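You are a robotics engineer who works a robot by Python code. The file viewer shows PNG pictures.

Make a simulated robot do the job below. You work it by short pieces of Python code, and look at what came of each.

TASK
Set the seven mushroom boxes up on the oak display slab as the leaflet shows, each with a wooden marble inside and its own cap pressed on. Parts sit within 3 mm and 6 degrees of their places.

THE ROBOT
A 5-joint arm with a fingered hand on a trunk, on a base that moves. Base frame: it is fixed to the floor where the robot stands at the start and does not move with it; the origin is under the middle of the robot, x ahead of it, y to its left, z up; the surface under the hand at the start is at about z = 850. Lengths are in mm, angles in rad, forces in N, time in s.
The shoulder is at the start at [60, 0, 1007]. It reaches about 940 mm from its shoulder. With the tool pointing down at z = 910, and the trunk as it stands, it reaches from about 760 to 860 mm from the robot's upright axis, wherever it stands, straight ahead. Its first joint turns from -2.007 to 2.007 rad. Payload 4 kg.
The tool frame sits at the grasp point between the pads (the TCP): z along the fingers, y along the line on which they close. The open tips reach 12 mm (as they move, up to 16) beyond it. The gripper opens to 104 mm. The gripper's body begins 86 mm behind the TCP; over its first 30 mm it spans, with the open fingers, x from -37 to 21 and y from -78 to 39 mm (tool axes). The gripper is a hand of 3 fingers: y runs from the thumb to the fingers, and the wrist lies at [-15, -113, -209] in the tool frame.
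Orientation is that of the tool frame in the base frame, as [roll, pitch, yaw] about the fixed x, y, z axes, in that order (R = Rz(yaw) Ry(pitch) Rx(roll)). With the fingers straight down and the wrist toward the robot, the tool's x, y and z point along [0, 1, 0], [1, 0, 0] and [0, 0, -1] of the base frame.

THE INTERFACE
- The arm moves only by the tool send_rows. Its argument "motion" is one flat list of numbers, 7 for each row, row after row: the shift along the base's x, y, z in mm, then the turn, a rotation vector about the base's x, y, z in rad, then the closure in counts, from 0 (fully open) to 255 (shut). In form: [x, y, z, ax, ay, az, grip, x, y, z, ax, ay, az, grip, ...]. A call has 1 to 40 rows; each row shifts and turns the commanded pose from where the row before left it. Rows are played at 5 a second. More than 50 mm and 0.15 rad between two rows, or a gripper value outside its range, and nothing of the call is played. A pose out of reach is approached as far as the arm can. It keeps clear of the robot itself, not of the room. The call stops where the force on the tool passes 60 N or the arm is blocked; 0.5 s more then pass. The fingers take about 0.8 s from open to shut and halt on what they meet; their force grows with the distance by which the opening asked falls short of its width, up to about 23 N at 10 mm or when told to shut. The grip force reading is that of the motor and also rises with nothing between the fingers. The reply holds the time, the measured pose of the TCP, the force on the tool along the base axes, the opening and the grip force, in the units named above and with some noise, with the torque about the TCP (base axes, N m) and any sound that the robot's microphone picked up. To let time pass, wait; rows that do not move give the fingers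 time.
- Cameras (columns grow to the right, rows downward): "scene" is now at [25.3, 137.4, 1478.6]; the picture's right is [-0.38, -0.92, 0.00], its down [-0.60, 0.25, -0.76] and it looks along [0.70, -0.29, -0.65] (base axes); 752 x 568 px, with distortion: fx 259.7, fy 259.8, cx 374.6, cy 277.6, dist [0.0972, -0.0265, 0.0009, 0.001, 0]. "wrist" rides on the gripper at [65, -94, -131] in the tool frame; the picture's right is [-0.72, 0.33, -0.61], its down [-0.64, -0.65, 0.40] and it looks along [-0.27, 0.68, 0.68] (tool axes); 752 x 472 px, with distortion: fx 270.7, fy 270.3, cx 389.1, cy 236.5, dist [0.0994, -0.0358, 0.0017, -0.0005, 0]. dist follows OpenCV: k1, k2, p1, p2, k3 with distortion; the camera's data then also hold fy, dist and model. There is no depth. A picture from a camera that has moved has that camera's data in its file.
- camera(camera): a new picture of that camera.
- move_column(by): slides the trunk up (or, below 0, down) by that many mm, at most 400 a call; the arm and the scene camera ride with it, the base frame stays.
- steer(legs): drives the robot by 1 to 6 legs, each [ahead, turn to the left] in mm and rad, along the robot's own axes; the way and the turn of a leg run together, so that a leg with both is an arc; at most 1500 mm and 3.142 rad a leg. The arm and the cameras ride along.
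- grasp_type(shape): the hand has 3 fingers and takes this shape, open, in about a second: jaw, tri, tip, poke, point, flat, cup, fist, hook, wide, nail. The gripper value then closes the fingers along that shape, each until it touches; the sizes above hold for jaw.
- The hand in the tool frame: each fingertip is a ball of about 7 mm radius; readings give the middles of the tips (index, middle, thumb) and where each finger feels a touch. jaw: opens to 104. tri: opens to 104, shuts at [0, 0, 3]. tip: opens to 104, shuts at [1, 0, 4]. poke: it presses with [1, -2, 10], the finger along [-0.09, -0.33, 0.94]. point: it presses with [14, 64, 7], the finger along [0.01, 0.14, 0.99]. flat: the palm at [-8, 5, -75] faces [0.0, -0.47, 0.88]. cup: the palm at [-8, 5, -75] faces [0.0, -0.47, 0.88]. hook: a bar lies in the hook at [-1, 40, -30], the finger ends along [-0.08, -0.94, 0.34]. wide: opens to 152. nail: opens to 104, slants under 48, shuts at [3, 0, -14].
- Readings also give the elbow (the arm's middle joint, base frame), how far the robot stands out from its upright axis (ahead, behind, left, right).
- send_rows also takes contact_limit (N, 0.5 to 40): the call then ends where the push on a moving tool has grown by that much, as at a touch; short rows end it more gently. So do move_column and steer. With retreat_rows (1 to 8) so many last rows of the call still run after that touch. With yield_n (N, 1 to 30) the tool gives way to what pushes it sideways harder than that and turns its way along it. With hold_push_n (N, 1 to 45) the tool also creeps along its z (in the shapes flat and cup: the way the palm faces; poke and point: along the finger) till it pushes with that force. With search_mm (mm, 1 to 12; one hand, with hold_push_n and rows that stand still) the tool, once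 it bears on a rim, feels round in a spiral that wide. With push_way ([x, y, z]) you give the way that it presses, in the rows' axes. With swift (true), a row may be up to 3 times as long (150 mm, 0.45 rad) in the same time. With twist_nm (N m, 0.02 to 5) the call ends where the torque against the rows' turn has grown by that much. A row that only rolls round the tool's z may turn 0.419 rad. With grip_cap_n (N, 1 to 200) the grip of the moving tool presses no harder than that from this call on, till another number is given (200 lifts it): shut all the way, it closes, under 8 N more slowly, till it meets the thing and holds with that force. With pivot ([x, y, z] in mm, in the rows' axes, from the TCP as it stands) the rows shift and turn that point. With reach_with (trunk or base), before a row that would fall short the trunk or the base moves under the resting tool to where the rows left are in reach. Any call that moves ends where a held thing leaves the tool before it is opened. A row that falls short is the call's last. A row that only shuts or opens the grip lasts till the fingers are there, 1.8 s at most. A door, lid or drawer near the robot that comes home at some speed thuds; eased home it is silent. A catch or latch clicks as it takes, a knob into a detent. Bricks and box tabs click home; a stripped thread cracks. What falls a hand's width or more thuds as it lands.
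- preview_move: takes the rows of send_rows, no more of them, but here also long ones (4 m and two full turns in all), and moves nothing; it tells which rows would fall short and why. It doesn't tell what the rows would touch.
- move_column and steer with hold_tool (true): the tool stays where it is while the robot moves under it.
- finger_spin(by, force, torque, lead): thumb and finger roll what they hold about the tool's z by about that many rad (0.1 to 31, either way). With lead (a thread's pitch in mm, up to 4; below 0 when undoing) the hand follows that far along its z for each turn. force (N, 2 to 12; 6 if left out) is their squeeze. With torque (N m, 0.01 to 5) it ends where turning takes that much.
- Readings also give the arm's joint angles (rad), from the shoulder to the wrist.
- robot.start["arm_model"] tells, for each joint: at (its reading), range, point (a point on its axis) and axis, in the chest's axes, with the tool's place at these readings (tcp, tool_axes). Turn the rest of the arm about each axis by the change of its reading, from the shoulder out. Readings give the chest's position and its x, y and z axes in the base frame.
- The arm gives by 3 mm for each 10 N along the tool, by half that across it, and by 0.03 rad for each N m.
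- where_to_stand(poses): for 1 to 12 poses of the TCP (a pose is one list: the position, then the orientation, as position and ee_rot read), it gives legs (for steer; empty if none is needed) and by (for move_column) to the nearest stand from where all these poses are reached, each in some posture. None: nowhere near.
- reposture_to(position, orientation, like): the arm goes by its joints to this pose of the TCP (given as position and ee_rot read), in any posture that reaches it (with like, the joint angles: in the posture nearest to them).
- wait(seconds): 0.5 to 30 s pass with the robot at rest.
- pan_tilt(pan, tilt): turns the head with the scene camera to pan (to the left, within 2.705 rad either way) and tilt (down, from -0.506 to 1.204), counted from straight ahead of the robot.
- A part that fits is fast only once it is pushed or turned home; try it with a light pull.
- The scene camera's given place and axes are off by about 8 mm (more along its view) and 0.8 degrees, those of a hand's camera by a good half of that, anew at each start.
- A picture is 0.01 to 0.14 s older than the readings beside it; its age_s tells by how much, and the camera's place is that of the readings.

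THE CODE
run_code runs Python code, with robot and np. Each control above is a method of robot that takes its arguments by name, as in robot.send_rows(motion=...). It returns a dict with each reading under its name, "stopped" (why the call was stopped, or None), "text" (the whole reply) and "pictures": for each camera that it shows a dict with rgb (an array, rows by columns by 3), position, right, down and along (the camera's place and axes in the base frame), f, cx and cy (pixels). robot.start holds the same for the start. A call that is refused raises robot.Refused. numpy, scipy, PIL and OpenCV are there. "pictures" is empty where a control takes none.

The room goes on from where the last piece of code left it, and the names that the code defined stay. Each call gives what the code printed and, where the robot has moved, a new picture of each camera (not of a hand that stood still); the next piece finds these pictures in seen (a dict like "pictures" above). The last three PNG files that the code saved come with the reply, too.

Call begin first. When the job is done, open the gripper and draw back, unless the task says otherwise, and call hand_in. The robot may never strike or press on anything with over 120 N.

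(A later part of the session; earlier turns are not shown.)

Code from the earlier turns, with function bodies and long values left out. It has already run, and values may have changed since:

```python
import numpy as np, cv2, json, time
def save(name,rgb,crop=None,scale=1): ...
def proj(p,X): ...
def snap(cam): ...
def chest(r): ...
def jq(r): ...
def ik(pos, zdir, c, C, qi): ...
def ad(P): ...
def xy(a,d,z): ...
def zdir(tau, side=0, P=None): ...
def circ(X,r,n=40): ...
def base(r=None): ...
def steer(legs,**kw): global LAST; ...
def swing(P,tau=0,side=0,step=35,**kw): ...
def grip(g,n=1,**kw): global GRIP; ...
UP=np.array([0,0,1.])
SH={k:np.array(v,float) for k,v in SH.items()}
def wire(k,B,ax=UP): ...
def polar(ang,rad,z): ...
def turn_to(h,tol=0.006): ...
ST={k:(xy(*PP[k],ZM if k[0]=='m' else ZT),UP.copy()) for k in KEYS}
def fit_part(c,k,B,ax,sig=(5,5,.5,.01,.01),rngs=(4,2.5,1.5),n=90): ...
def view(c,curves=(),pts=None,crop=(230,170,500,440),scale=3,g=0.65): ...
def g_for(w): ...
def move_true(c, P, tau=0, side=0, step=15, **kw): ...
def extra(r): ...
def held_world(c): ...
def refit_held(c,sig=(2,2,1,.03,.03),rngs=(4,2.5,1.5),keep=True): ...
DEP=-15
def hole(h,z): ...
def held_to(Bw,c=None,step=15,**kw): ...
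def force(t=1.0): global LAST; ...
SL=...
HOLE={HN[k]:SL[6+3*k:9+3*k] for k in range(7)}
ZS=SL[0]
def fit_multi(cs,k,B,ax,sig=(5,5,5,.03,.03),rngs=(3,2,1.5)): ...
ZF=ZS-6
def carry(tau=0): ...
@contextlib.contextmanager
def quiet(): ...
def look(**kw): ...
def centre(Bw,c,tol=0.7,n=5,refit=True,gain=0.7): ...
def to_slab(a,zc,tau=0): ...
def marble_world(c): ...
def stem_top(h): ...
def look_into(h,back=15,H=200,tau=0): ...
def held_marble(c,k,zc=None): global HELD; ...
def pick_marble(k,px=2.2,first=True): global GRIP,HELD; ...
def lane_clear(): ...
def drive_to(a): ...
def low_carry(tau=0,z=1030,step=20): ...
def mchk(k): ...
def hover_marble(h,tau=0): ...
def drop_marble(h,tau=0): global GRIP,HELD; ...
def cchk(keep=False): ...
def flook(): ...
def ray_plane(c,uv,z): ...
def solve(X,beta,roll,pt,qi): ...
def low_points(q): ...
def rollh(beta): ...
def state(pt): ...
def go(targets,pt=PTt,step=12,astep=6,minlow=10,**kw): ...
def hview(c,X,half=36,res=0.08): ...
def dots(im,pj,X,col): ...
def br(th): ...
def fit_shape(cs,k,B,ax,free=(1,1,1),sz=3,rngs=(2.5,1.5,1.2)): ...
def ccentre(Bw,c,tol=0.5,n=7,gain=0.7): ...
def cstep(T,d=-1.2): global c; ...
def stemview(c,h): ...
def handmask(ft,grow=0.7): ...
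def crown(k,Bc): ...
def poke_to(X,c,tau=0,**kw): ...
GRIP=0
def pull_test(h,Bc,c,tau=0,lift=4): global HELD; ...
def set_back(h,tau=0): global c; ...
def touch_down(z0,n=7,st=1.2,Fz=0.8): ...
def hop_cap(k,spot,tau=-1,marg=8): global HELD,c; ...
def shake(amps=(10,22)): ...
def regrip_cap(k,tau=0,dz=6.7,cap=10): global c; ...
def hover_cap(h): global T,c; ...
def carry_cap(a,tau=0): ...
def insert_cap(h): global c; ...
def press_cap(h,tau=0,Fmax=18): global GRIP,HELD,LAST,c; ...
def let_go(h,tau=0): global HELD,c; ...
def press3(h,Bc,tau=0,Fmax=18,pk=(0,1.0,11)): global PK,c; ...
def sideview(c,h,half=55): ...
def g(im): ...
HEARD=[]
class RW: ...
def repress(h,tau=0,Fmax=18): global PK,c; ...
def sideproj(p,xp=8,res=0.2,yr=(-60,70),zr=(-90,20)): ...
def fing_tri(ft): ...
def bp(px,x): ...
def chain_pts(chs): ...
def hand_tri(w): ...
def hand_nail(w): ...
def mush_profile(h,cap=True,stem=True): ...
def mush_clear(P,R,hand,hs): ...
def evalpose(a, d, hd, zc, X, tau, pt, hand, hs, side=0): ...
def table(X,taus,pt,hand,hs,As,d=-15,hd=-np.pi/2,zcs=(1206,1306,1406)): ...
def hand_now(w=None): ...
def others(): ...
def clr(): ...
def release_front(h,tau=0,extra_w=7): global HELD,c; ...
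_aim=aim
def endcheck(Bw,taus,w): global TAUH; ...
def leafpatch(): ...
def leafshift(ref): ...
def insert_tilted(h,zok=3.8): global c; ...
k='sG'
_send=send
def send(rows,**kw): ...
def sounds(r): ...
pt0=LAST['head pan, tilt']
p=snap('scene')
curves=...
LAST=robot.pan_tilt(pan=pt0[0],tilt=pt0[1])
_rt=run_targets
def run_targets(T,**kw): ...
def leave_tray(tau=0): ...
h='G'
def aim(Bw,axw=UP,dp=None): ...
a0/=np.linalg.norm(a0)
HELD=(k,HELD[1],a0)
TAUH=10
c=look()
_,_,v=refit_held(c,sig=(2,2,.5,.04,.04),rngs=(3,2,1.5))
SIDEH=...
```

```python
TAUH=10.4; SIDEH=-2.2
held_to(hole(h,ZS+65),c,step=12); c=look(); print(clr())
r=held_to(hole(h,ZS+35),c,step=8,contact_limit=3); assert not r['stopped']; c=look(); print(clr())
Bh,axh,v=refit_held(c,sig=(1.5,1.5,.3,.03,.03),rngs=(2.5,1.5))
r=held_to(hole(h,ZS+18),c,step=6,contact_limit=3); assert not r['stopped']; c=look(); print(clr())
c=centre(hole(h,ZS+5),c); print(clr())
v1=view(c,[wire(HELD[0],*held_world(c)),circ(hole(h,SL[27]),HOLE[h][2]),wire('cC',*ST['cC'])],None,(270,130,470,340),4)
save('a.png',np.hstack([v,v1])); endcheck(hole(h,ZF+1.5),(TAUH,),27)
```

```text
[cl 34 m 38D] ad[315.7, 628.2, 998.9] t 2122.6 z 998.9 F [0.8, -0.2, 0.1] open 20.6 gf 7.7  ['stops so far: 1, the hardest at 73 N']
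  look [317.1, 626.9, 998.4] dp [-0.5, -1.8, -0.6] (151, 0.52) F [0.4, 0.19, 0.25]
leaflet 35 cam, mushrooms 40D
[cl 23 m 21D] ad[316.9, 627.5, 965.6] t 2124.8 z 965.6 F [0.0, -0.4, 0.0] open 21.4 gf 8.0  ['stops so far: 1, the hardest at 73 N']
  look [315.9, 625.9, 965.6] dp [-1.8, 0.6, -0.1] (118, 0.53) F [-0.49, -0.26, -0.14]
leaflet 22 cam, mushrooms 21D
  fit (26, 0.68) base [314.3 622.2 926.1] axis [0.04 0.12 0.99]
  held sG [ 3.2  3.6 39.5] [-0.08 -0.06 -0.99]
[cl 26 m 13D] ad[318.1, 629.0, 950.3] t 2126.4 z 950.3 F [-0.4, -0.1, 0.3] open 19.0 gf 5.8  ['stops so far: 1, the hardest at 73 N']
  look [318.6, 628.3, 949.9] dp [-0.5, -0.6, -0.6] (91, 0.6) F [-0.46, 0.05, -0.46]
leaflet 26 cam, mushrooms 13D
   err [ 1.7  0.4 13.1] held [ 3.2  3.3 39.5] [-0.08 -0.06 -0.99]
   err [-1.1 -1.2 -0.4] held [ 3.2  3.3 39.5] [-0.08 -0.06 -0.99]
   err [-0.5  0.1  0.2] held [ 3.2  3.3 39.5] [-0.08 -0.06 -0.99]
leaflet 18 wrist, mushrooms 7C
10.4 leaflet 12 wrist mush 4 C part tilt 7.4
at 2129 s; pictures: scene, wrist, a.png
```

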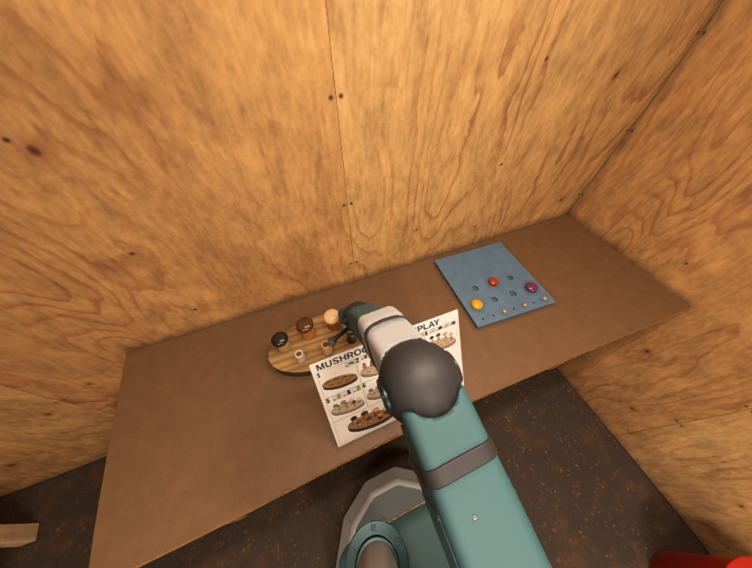

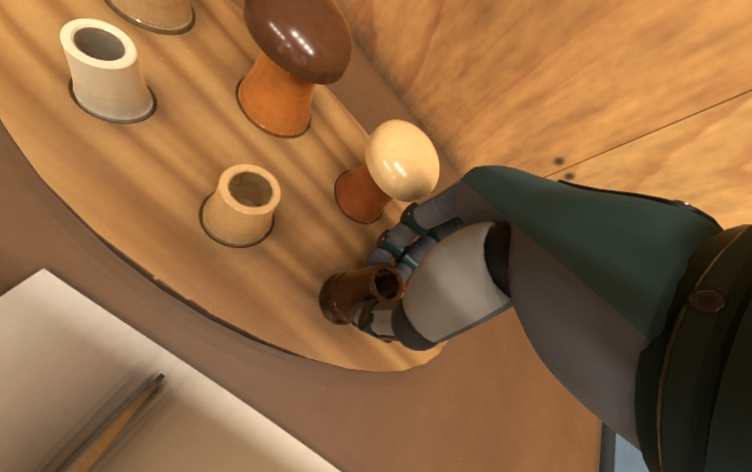

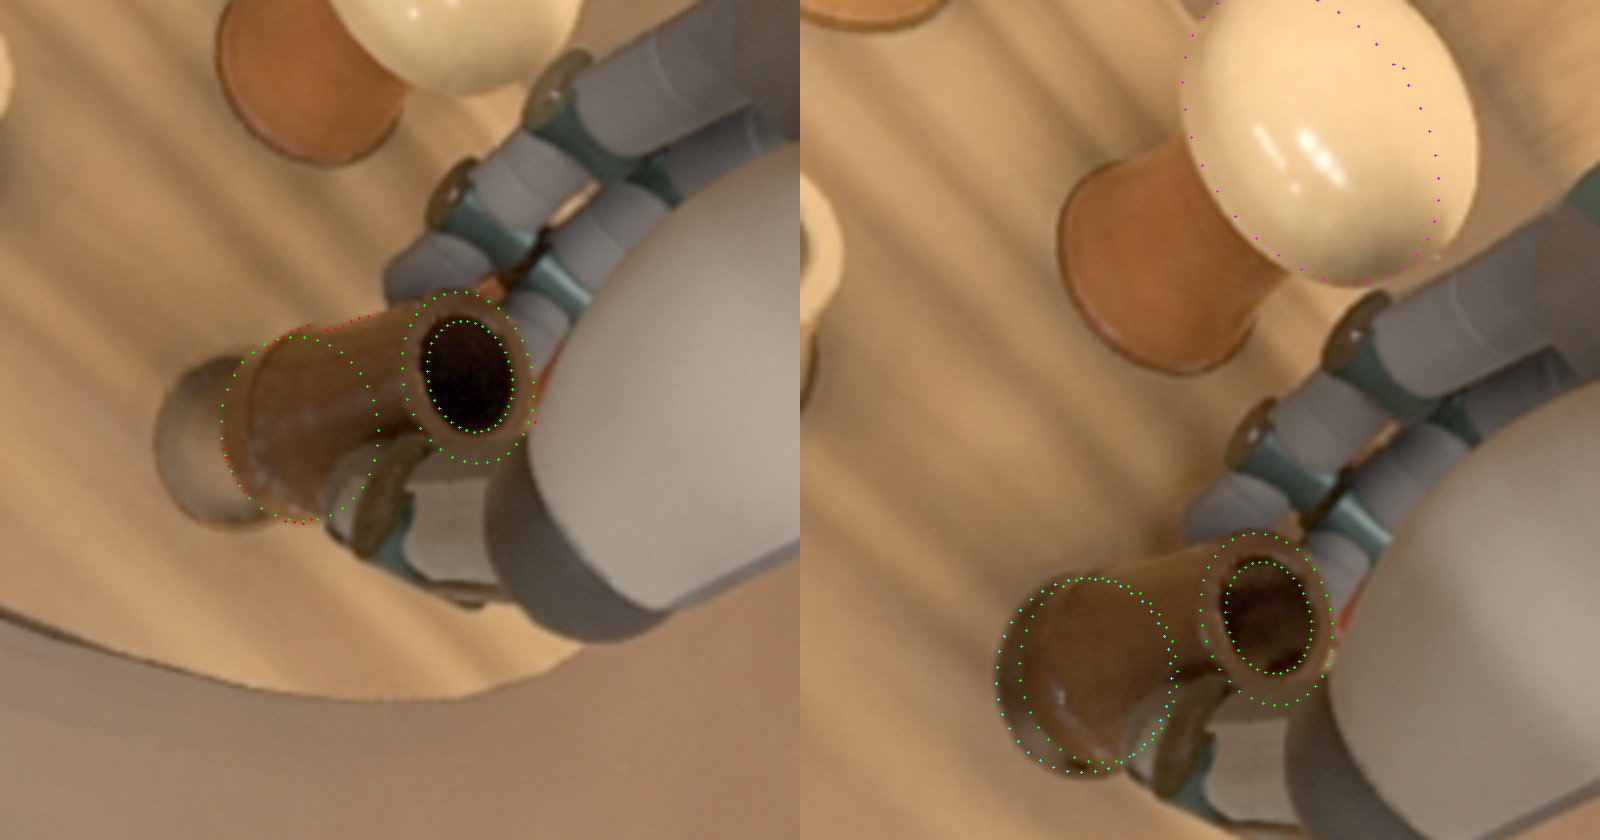

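```python
def insert_tilted(h,zok=3.8):
    global c
    ref=leafpatch(); Bw=hole(h,ZF)
    for i in range(14):
        send([[0,0,-1.5,0,0,0,GRIP]]); F=force(0.8)
        with quiet(): c=look()
        e=held_world(c)[0]-Bw; print('   base',ad(e).round(1),ad(F).round(1),LAST['opening'],clr(),leafshift(ref))
        if F[2]>1.5:
            if e[2]<zok: return True
            L=np.linalg.norm(F[:2]); d=F[:2]/L*0.8 if L>0.7 else -e[:2]*.7
            send([[d[0],d[1],1.5,0,0,0,GRIP]])
        elif e[2]<2.2: return True
        elif e[2]>8.5 and np.linalg.norm(e[:2])>0.9: send([[-e[0]*.6,-e[1]*.6,0,0,0,0,GRIP]])
    return False
def release_front(h,tau=0,extra_w=7,side=0):
    global HELD,c
    k=HELD[0]
    grip(g_for(2*SH[k][2]+extra_w),3); HELD=None; ST[k]=(hole(h,ZF),UP.copy()); print(clr(),LAST['opening'],extra(LAST))
    c1=look(); P=c1['P']+[0,0,30]; move_true(c1,P,tau,side,step=6); c2=look()
    P=c2['P']+[0,0,45]; move_true(c2,P,tau); c3=look(); c=c3
    Bf,ax,q=fit_multi([c1,c2,c3],k,hole(h,ZF),UP); print('STANDS',ad(Bf-hole(h,ZF)).round(1),ad(ax).round(3),q)
    Bf,ax,q=fit_multi([c1,c2,c3],k,hole(h,ZF),UP,sig=(5,5,.5,.002,.002)); ST[k]=(Bf,UP.copy()); print('upright',ad(Bf-hole(h,ZF)).round(1),q)
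    save('a.png',np.hstack([view(c1,[wire(k,Bf)],None,(270,130,470,340),3),view(c2,[wire(k,Bf)],None,(250,190,450,400),3),view(c3,[wire(k,Bf)],None,(220,200,420,410),3)]))
ok=insert_tilted(h); print(ok)
if ok: release_front(h,TAUH,5,SIDEH)
```

```text
base [-0.   0.4  9.1] [-0.1  0.  -0.3] 19.0 leaflet 17 wrist, mushrooms 7C [-0.02  0.08]
   base [-0.5  0.5  8.1] [-0.  -0.6  0.2] 21.7 leaflet 16 wrist, mushrooms 6C [-0.01  0.12]
   base [ 0.2 -0.5  5.7] [-0.1  0.1 -0.4] 22.4 leaflet 15 wrist, mushrooms 6C [-0.02  0.15]
   base [-0.   0.3  5.2] [0.8 0.  0.5] 21.7 leaflet 15 wrist, mushrooms 6C [-0.04  0.18]
   base [-0.1  0.5  3.4] [-0.4 -0.8 -0.2] 19.7 leaflet 14 wrist, mushrooms 5C [-0.02  0.21]
   base [-0.2  0.6  2.4] [-0.1 -0.5  0.2] 19.2 leaflet 13 wrist, mushrooms 6C [-0.05  0.23]
   base [-0.1  0.5  1. ] [ 0.1 -1.1  2.2] 18.8 leaflet 13 wrist, mushrooms 4C [-0.05  0.18]
True
leaflet 12 wrist, mushrooms 2C 29.3 ['fingertips: [[8.4, 21.8, 5.2], [-7.5, 21.7, 4.4], [0.1, -24.5, 3.0]]', "joints allow a turn about the tool's z of: [0.0, 0.0]", 'stops so far: 1, the hardest at 73 N']
  look [316.9, 628.9, 926.2] dp [-1.0, -0.3, -0.8] (64, 0.57) F [-0.28, -0.41, -0.12]
[cl 25 m 4C] ad[316.8, 630.3, 956.3] t 2145.0 z 956.3 F [-0.4, 0.2, -0.6] open 29.2 gf 0.0  ['stops so far: 1, the hardest at 73 N']
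  look [317.8, 629.2, 955.9] dp [-1.0, -1.2, -0.5] (71, 0.49) F [0.34, 0.13, -0.01]
[cl 44 m 18D] ad[316.4, 628.9, 1000.9] t 2146.7 z 1000.9 F [-0.3, 0.5, -0.4] open 29.2 gf 0.0  ['stops so far: 1, the hardest at 73 N']
  look [317.0, 628.3, 1000.7] dp [-0.3, -0.7, -0.4] (110, 0.43) F [0.09, -0.2, 0.23]
STANDS [ 0.7 -1.6  3.3] [-0.02  0.    1.  ] (137, 0.68, [1.3, 1.1, 1.11, 2.27, 2.22])
upright [ 0.5 -0.3  0.3] (130, 0.69, [0.28, 0.18, 0.46, 0.2, 0.2])
at 2147 s; pictures: scene, wrist, a.png
```

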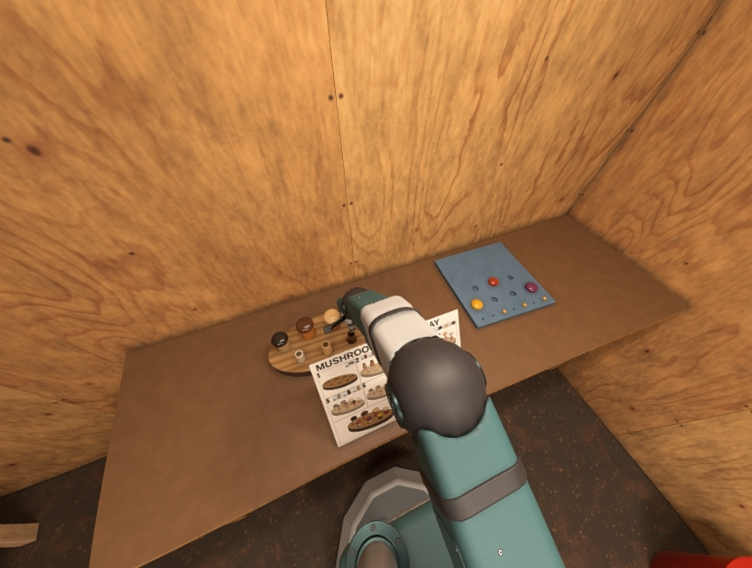

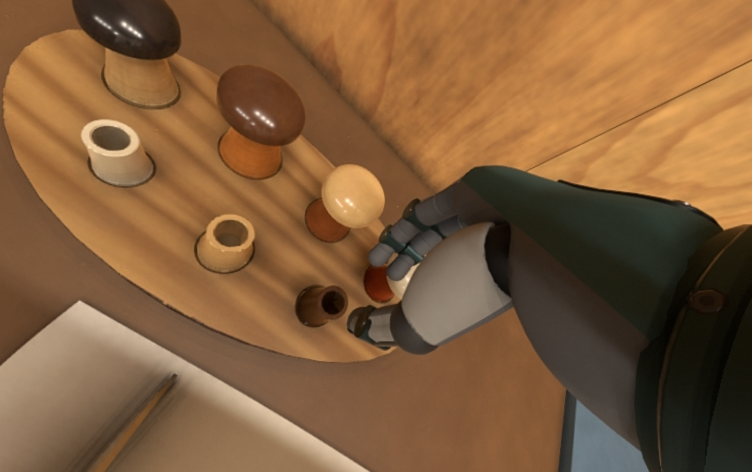

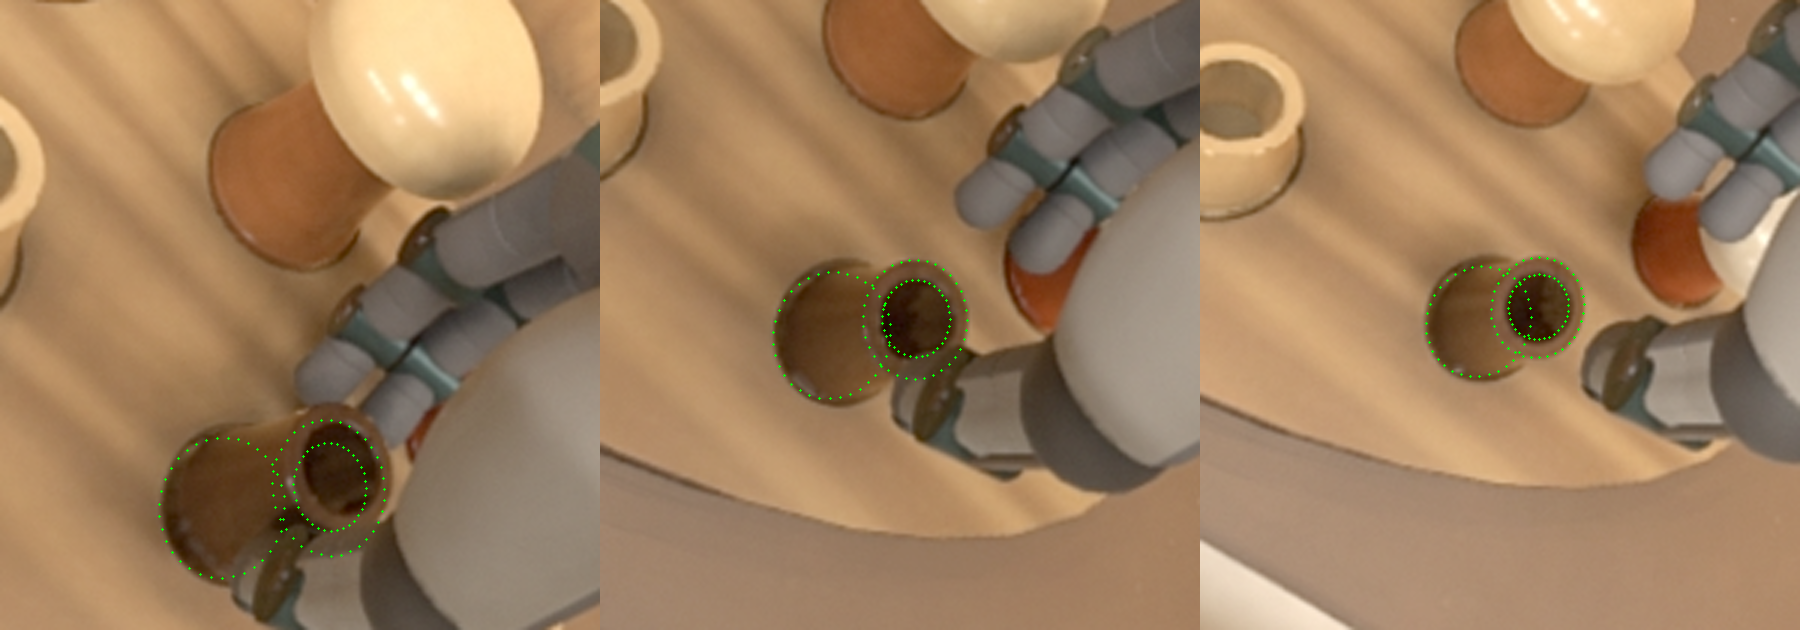

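```python
SKIPM=[]; TAUH=None; SIDEH=0
swing(xy(360,690,1035),0,step=20); c=look()
for h_ in 'FG':
    Bf,ax,q,pts=fit_part(c,'s'+h_,*ST['s'+h_],sig=(3,3,.2,.001,.001),rngs=(3,1.5)); print(h_,ad(Bf-hole(h_,ZF)).round(1),q)
save('a.png',np.hstack([sideview(c,'F',45),sideview(c,'G',45)]))
low_carry(); LAST=robot.grasp_type(shape='nail'); GRIP=0; grip(g_for(22),4)
k='m2'
with quiet(): drive_to(889-60)
print(base()); MB={kk:ST[kk] for kk in ('m2','m4','m6')}; c=pick_marble(k,px=2.8)
for i in range(2):
    LAST=robot.wait(seconds=1.5); c=look(skip=(k,)); M=held_marble(c,k); print(LAST['opening'],LAST['grip_force'])
```

```text
[cl 51 m 37D] ad[359.4, 693.1, 1035.6] t 2148.8 z 1035.6 F [-0.3, 0.3, 0.5] open 29.2 gf 0.0  ['stops so far: 1, the hardest at 73 N']
  look [361.0, 691.6, 1035.0] dp [-0.9, -1.9, -0.4] (78, 0.32) F [0.21, -0.34, 0.35]
F [0.5 0.7 0.4] (51, 0.56)
G [0.7 0.2 0.3] (51, 0.66)
[cl 77 m 999] ad[343.3, 686.0, 1030.3] t 2149.9 z 1030.3 F [-0.3, 0.9, 0.1] open 29.2 gf 0.0  ['stops so far: 1, the hardest at 73 N']
[828.04 -11.2   -1.56]
  before [ 2.5 -0.  -9.9] 0
  look [891.1, 527.7, 861.0] dp [-0.4, 0.5, 0.9] (80, 0.28) F [0.26, -0.82, 4.36]
  pressed [  2.4  -0.7 -13.6] ['fingertips: [[2.3, 18.1, -13.0], [-8.8, -3.8, -46.7], [2.3, -19.0, -15.0]]', 'touch: [[6.4, 14.6, -7.5], -, [1.2, -18.8, -6.9]]']
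 t 2167.5 z 860.6 F [1.19, 0.15, 2.74] open 11.4 gf 4.6  ['stops so far: 1, the hardest at 73 N']
  look [889.9, 525.7, 870.1] dp [0.2, -1.0, 0.3] (62, 0.28) F [0.1, 0.02, 0.27]
11.1 5.1 ['fingertips: [[4.5, 12.4, -14.2], [-9.5, -3.9, -55.4], [2.4, -13.3, -15.4]]', 'touch: [[2.5, 6.0, -13.1], -, [2.2, -6.8, -14.4]]', 'stops so far: 1, the hardest at 73 N']
  marble in tool [  2.5   0.  -14.5] tips mid [  3.4  -0.5 -14.8] 36 0.19
  look [890.1, 525.8, 871.0] dp [0.5, 0.6, -0.5] (63, 0.25) F [-0.27, 0.1, 0.06]
  marble in tool [  2.5   0.  -14.5] tips mid [  3.4  -0.5 -14.8] 36 0.17
11.1 5.3
  look [890.1, 525.8, 871.0] dp [0.5, 0.6, -0.5] (63, 0.27) F [-0.25, 0.25, 0.44]
  marble in tool [  2.5   0.  -14.5] tips mid [  3.4  -0.5 -14.8] 36 0.17
11.1 4.4
at 2174 s; pictures: scene, wrist, a.png, b.png
```

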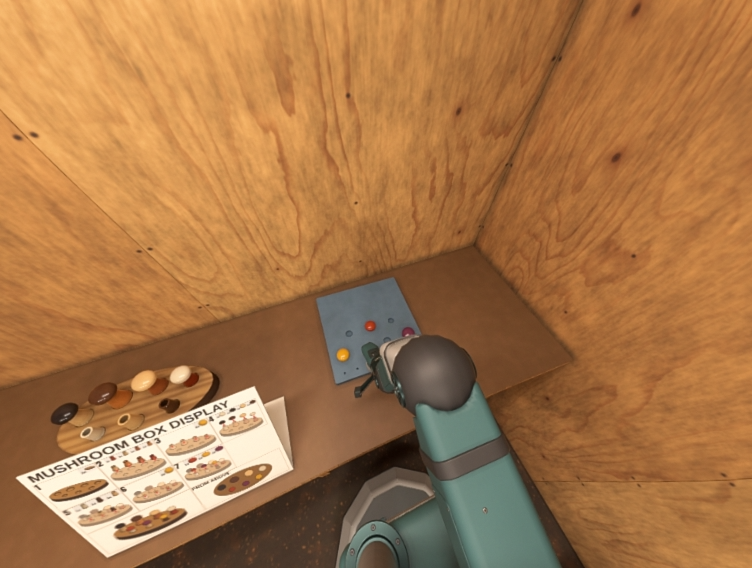

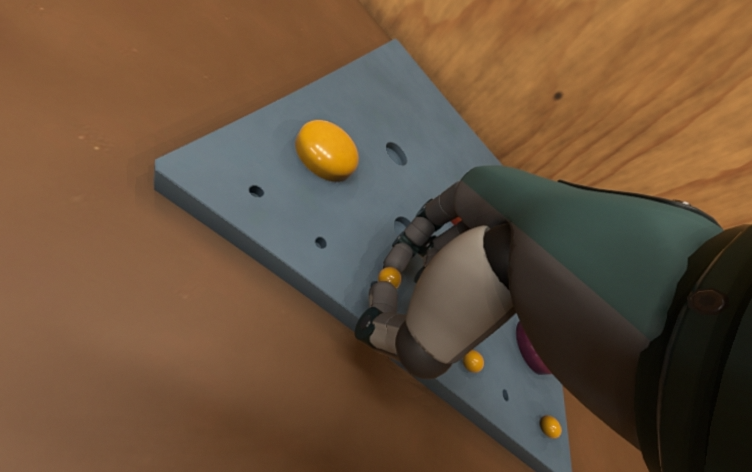

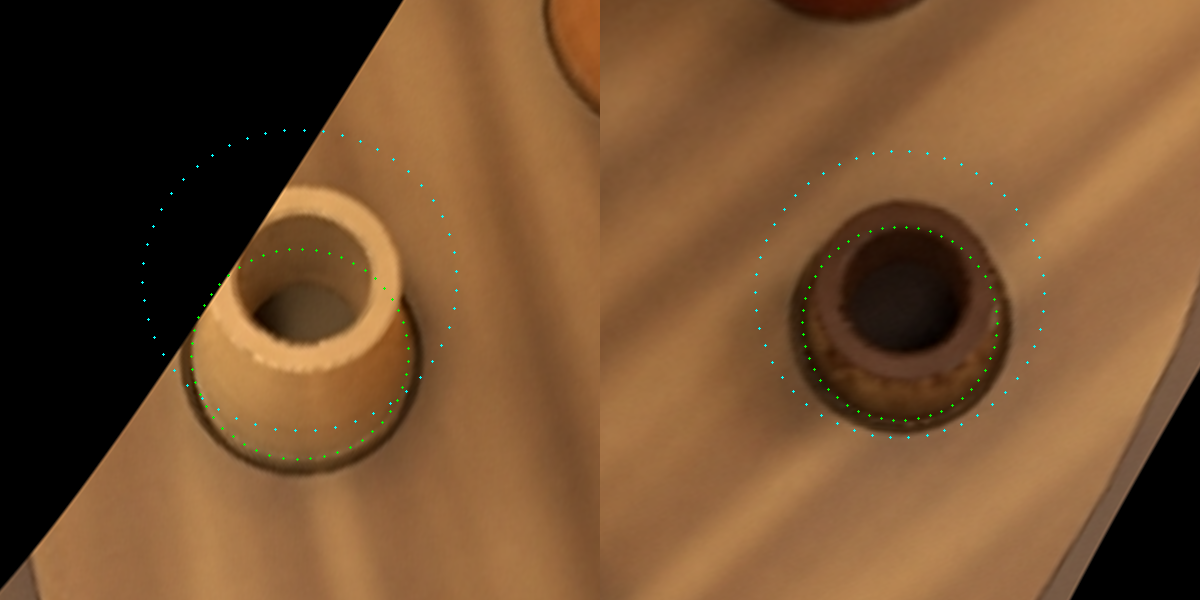

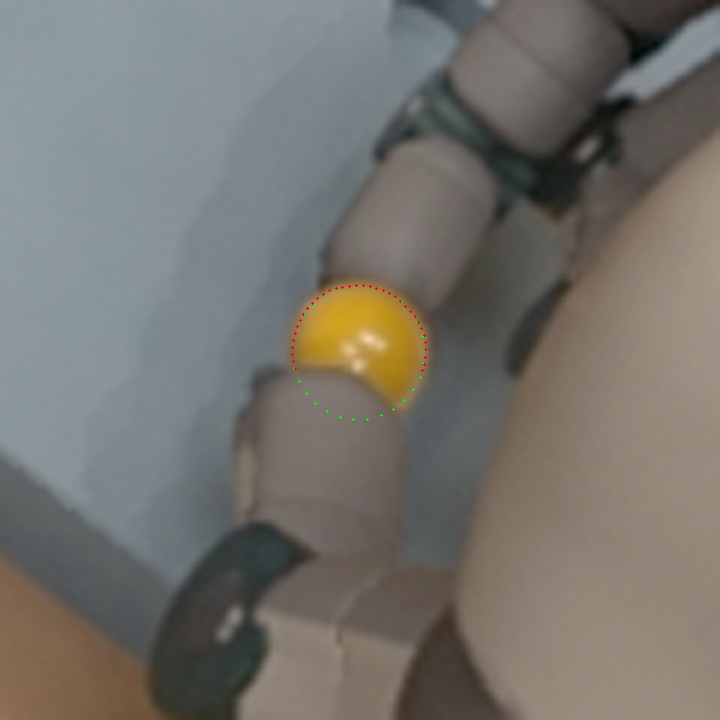

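```python
def extra(r): return [l for l in r['text'].split('\n') if l.split(':')[0] not in ('t','position','ee_rot','wrist_force','mean force','wrist_torque','opening','grip_force','shape','joint angles','elbow','trunk travel left (down, up)','robot x, y, heading','stands out','chest position','chest axes','head pan, tilt','stops so far')]
low_carry(); mchk(k)
with quiet(): drive_to(250)
print(base()); h='G'; SKIPM=['G']
swing(stem_top(h)+UP*95,11,step=15); c=hover_marble(h,11); print(clr())
```

```text
[cl 217 m 999] ad[891.9, 528.0, 1030.8] t 2175.6 z 1030.8 F [0.3, -0.3, -0.2] open 11.0 gf 4.8  
[cl 203 m 999] ad[882.9, 684.0, 1028.6] t 2177.8 z 1028.6 F [0.5, -1.0, -1.1] open 11.0 gf 5.1  
  marble in tool [  2.5  -0.1 -14.4] tips mid [  3.2  -1.2 -14.7] 37 0.28
   open 11.0 gf 4.9
[253.69 -10.78  -1.59]
[cl 58 m 999] ad[315.2, 625.2, 1026.0] t 2184.7 z 1026.0 F [0.2, -0.3, 0.1] open 11.0 gf 5.2  
  look [319.3, 620.1, 982.0] dp [-0.1, -1.0, 0.4] (84, 0.43) F [-0.17, -0.02, -0.18]
  marble in tool [  2.8  -0.4 -14.4] tips mid [  3.2  -1.2 -14.7] 34 0.69
  stem [ 0.1 -0.1  0. ] (77, 0.67)
   err [ 1.  -1.2 10.5] [  2.8  -0.5 -14.4] [0.08, 0.21, 0.2]
   err [-0.4 -0.4 -1. ] [  2.9  -0.4 -14.4] [0.4, 0.4, 0.49]
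  clearance (np.float64(11.949457678528837), 'wrist') ['fingertips: [[4.1, 11.0, -14.0], [-9.5, -3.9, -55.4], [2.4, -13.3, -15.4]]', 'touch: [[2.7, 5.8, -14.5], -, [3.1, -7.2, -14.6]]']
leaflet 12 wrist, mushrooms 11D
at 2189 s; pictures: scene, wrist, a.png
```

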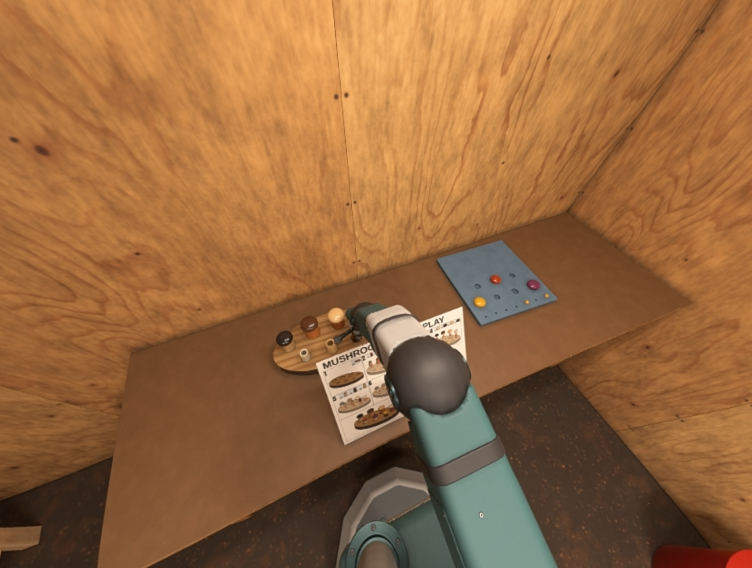

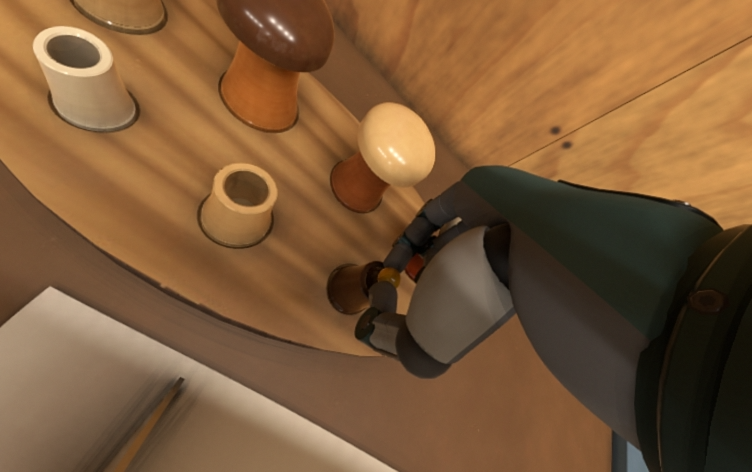

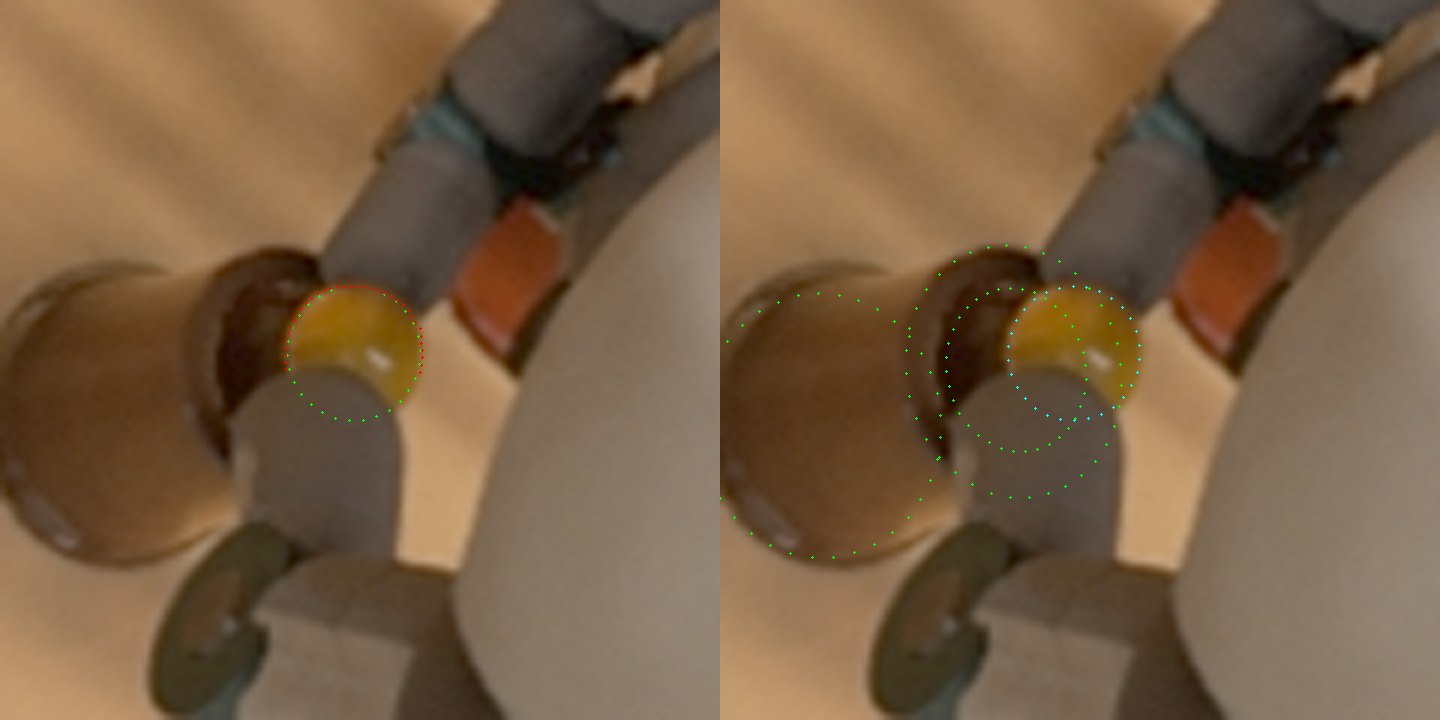

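```python
def drop_marble(h,tau=0,dz=0):
    global HELD,GRIP
    if dz: send([[0,0,dz,0,0,0,GRIP]])
    for g in (230,218,206):
        r=grip(g,2); print(g,r['opening'],r['grip_force'],[l for l in extra(r) if 'heard' in l or 'touch' in l],r['stopped'] or '')
    HELD=None; c=look(); v=view(c,[],None,(330,220,450,340),5)
    move_true(c,c['P']+[0,0,75],tau,step=10,verbose=False); return v
v=drop_marble(h,11); SKIPM=[]; c,v2=look_into(h,H=215); save('a.png',np.hstack([v,v2])); print(HEARD)
```

```text
230 10.3 0.0 ['touch: [[2.7, 5.7, -12.8], -, [3.5, -7.5, -13.5]]'] 
218 15.3 0.1 [] 
206 19.1 0.0 [] 
  look [318.0, 620.7, 932.3] dp [-0.3, -0.6, -0.0] (48, 0.48) F [0.13, -0.02, 0.03]
  look [389.1, 692.0, 1016.1] dp [0.1, -0.9, -0.6] (74, 0.3) F [0.27, 0.01, -0.29]
[]
at 2195 s; pictures: scene, wrist, a.png
```

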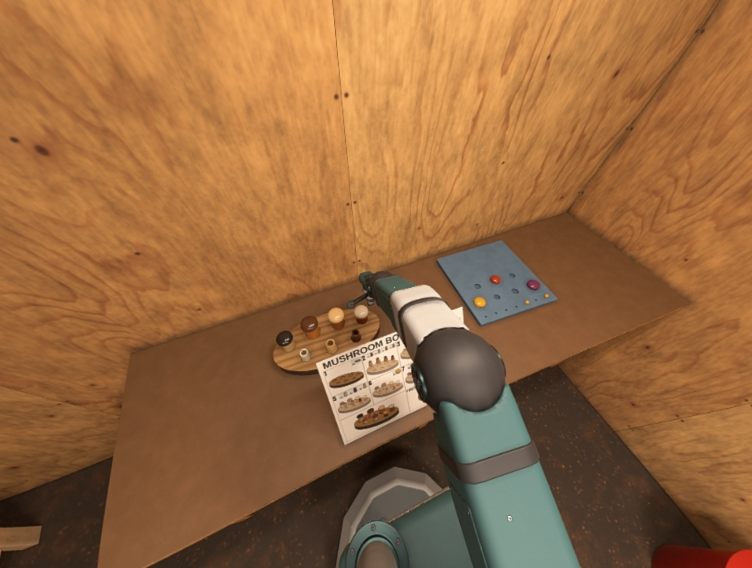

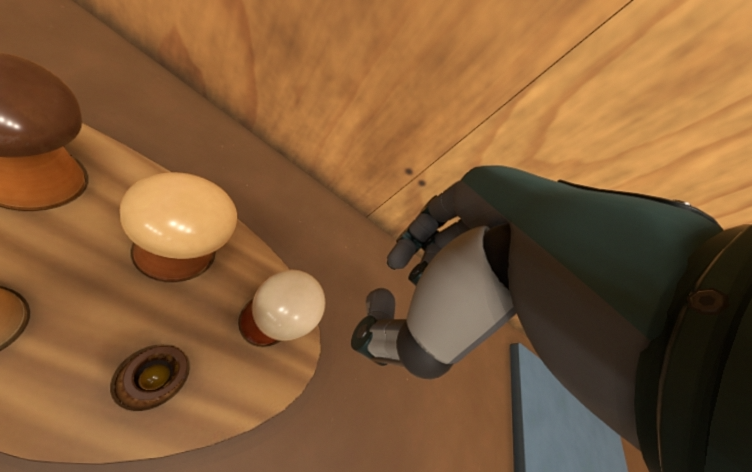

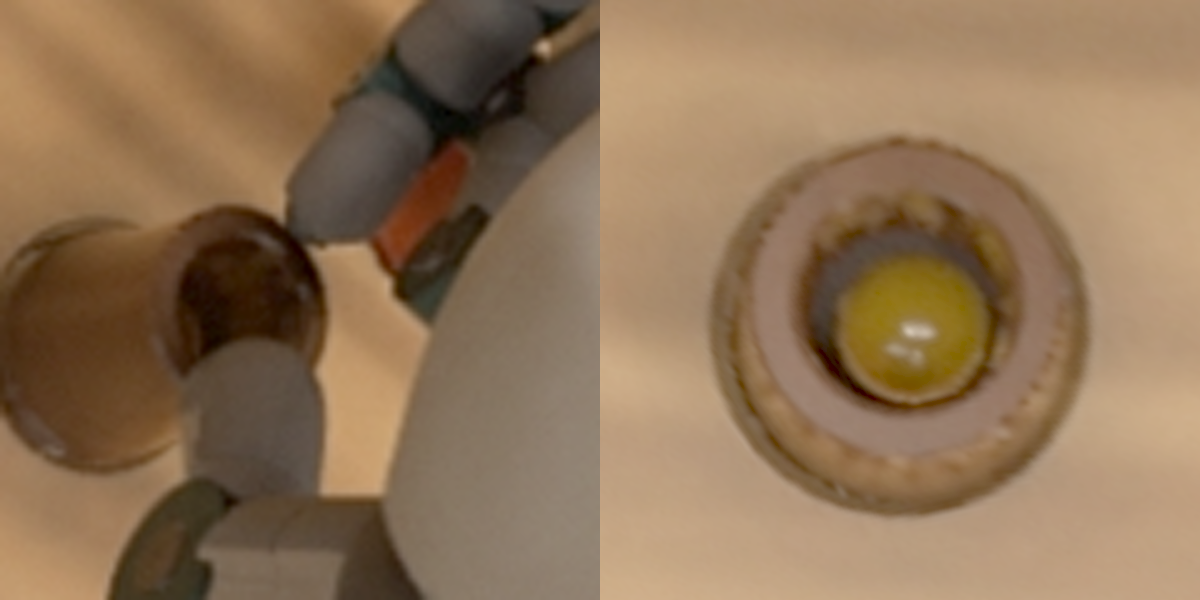

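```python
low_carry(); k='m4'
with quiet(): drive_to(976-60)
print(base()); c=pick_marble(k,px=2.8)
for i in range(2):
    LAST=robot.wait(seconds=1.5); c=look(skip=(k,)); M=held_marble(c,k); print(LAST['opening'],LAST['grip_force'])
```

```text
[cl 78 m 999] ad[327.0, 687.5, 1028.2] t 2196.6 z 1028.2 F [-0.3, -0.7, -0.5] open 19.1 gf 0.0  
[910.84 -13.88  -1.57]
  before [ 2.4 -0.2 -9.8] 1
  look [978.8, 523.2, 860.9] dp [-1.3, 0.8, -0.4] (69, 0.34) F [-0.75, -0.76, 5.02]
  pressed [  2.4  -0.5 -13.7] ['fingertips: [[3.1, 18.1, -13.9], [-9.0, -4.1, -47.0], [2.7, -18.2, -15.2]]', 'touch: [[5.6, 14.4, -6.6], -, [1.2, -19.2, -7.1]]']
 t 2211.4 z 860.6 F [1.03, -0.05, 2.67] open 11.5 gf 5.1  
  look [979.6, 523.0, 871.9] dp [-0.4, -0.3, -0.4] (55, 0.23) F [0.14, -0.32, 0.35]
10.5 5.3 ['fingertips: [[3.3, 11.3, -14.1], [-8.9, -2.6, -56.4], [2.6, -12.8, -15.8]]', 'touch: [[3.8, 5.9, -13.8], -, [3.4, -7.0, -15.3]]']
  marble in tool [  3.6  -0.4 -14.7] tips mid [  3.   -0.8 -15. ] 37 0.2
  look [979.6, 523.0, 871.9] dp [-0.4, -0.3, -0.4] (55, 0.23) F [-0.01, -0.22, -0.24]
  marble in tool [  3.5  -0.3 -14.6] tips mid [  2.8  -0.9 -14.9] 37 0.19
10.4 5.0
  look [979.6, 523.0, 871.9] dp [-0.4, -0.3, -0.4] (55, 0.23) F [-0.22, -0.19, -0.04]
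  marble in tool [  3.6  -0.9 -13.6] tips mid [  3.2  -1.5 -13.8] 37 0.16
9.1 4.8
at 2217 s; pictures: scene, wrist, b.png
```

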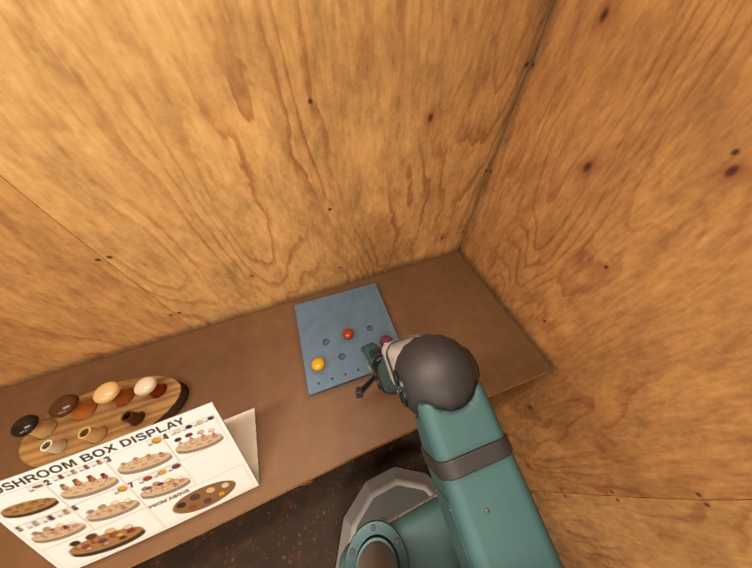

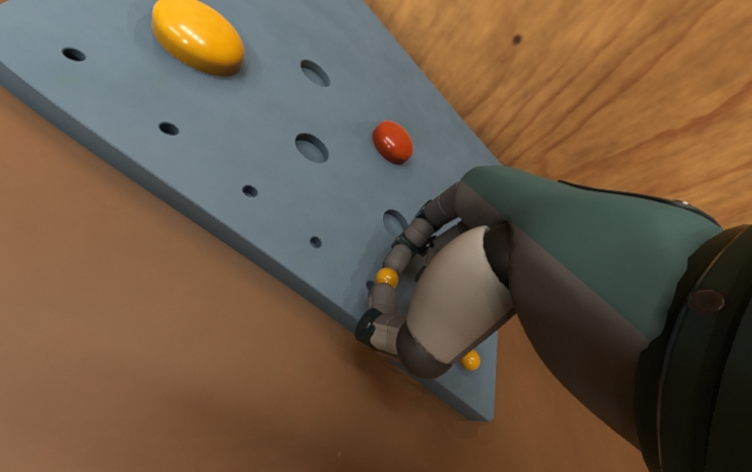

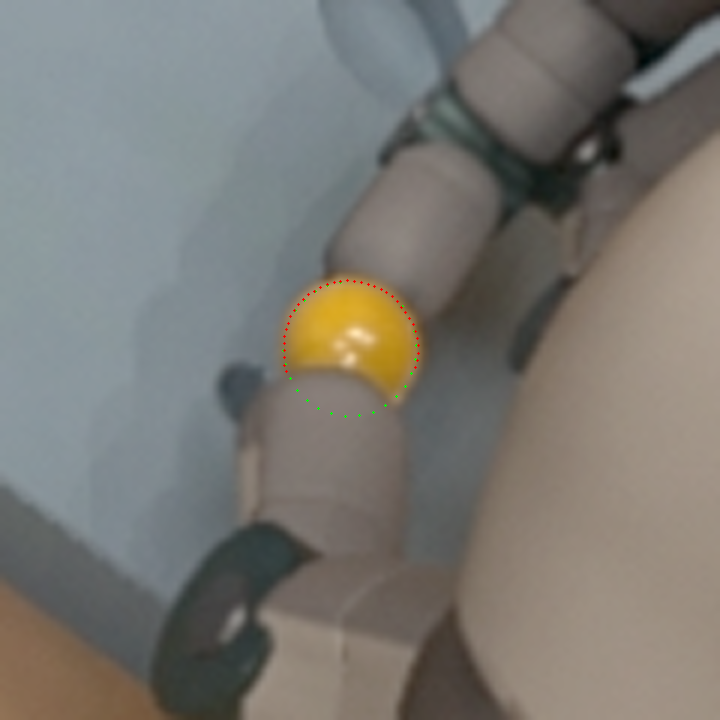

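```python
for i in range(4):
    send([[0,0,3,0,0,0,GRIP],[0,0,-3,0,0,0,GRIP]]); LAST=robot.wait(seconds=2.5); c=look(skip=(k,)); M=held_marble(c,k); print(LAST['opening'],LAST['grip_force'],proj(c,marble_world(c)[None]).round(1))
save('b.png',c['mv'])
```

```text
look [979.5, 523.7, 872.3] dp [0.0, 0.6, -0.9] (56, 0.3) F [-0.25, -0.05, -0.27]
  marble in tool [  3.6  -0.9 -13.6] tips mid [  3.2  -1.5 -13.8] 37 0.13
9.1 4.9 [[386.4 278.8]]
  look [978.9, 522.8, 872.2] dp [0.6, 0.8, -0.0] (57, 0.25) F [0.44, 0.38, 0.08]
  marble in tool [  3.6  -0.9 -13.6] tips mid [  3.2  -1.5 -13.8] 37 0.14
9.1 5.7 [[386.4 278.8]]
  look [979.1, 524.2, 872.6] dp [0.0, 1.3, 0.2] (57, 0.24) F [-0.13, 0.05, -0.1]
  marble in tool [  4.   -1.  -14.5] tips mid [  4.   -1.8 -14.8] 37 0.13
9.8 5.1 [[386.8 278. ]]
  look [978.7, 523.6, 872.3] dp [1.3, 0.2, -0.9] (57, 0.33) F [-0.31, 0.13, -0.09]
  marble in tool [  3.5  -0.9 -14.3] tips mid [  3.2  -1.7 -14.6] 37 0.2
9.8 4.6 [[387.3 278.4]]
at 2232 s; pictures: scene, wrist, b.png
```

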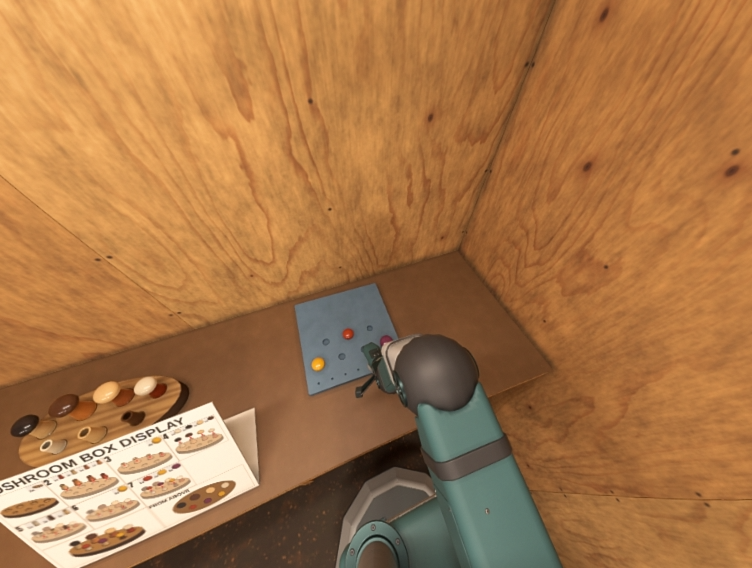

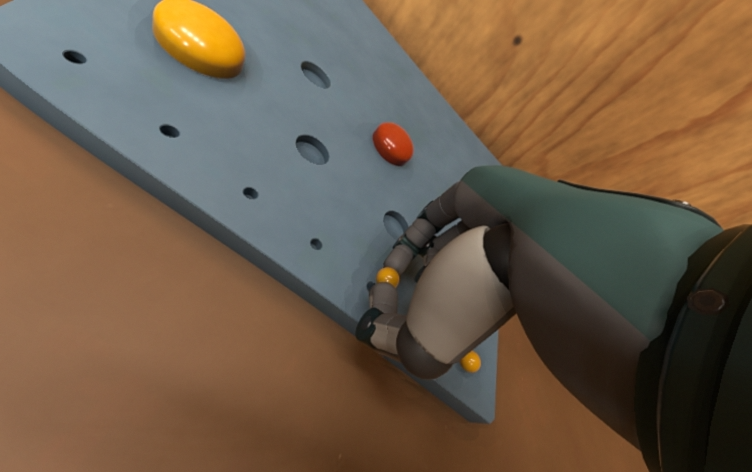

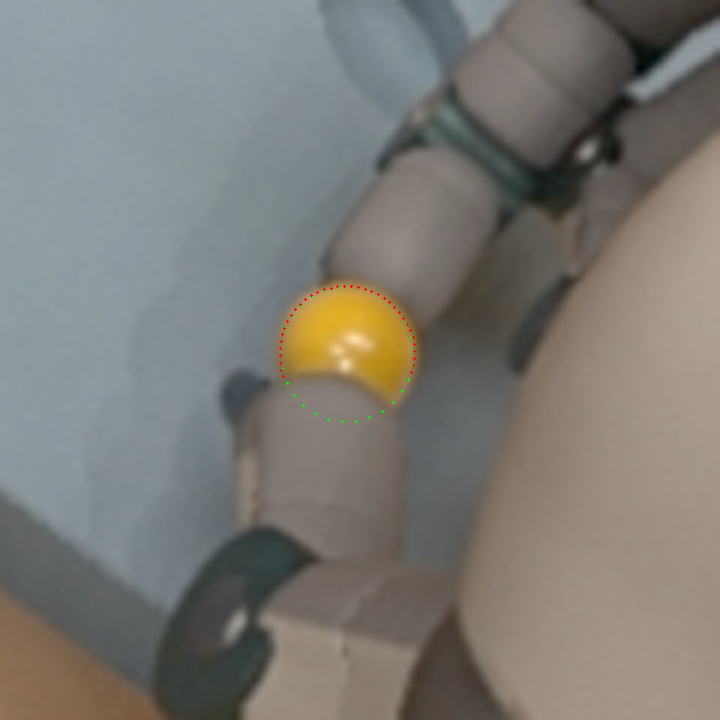

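```python
low_carry(step=15); mchk(k)
with quiet(): drive_to(170)
print(base()); mchk(k); h='F'; SKIPM=['F']
swing(stem_top(h)+UP*95,11.5,step=15); c=hover_marble(h,11.5); print(clr())
```

```text
[cl 301 m 999] ad[978.6, 520.7, 1028.7] t 2234.7 z 1028.7 F [-0.1, -0.5, 0.0] open 9.7 gf 5.4  
[cl 288 m 999] ad[973.2, 689.7, 1029.1] t 2237.5 z 1029.1 F [-0.3, -0.3, -0.5] open 9.8 gf 4.6  
  marble in tool [  3.8  -1.1 -14.3] tips mid [  3.2  -1.7 -14.6] 37 0.19
   open 9.8 gf 5.2
[172.58 -14.92  -1.58]
  marble in tool [  3.6  -1.2 -14.3] tips mid [  3.2  -1.7 -14.6] 37 0.32
   open 9.8 gf 5.0
[cl 56 m 999] ad[228.4, 616.6, 1033.7] t 2245.5 z 1033.7 F [0.6, -0.9, -0.2] open 9.8 gf 5.3  
  look [230.2, 618.3, 984.4] dp [-0.6, -0.2, -0.9] (110, 0.44) F [0.07, -0.06, 0.09]
  marble in tool [  3.9  -1.3 -14.3] tips mid [  3.2  -1.7 -14.6] 37 0.32
  stem [ 0.3 -0.1  0. ] (79, 0.57)
   err [-0.7  0.4  9.3] [  3.9  -1.5 -14.3] [-0.2, 0.07, -0.1]
   err [0.5 0.9 0.2] [  3.9  -1.4 -14.3] [-0.09, 0.09, -0.26]
   err [ 0.1  0.2 -1. ] [  4.   -1.4 -14.3] [-0.16, -0.1, 0.15]
  clearance (np.float64(14.634167879249915), 'wrist') ['fingertips: [[3.6, 10.7, -14.5], [-7.3, -2.8, -57.3], [2.9, -14.0, -14.7]]', 'touch: [[4.3, 6.0, -14.1], -, [2.7, -7.7, -13.9]]']
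leaflet 15 wrist, mushrooms 17B
at 2251 s; pictures: scene, wrist, a.png
```

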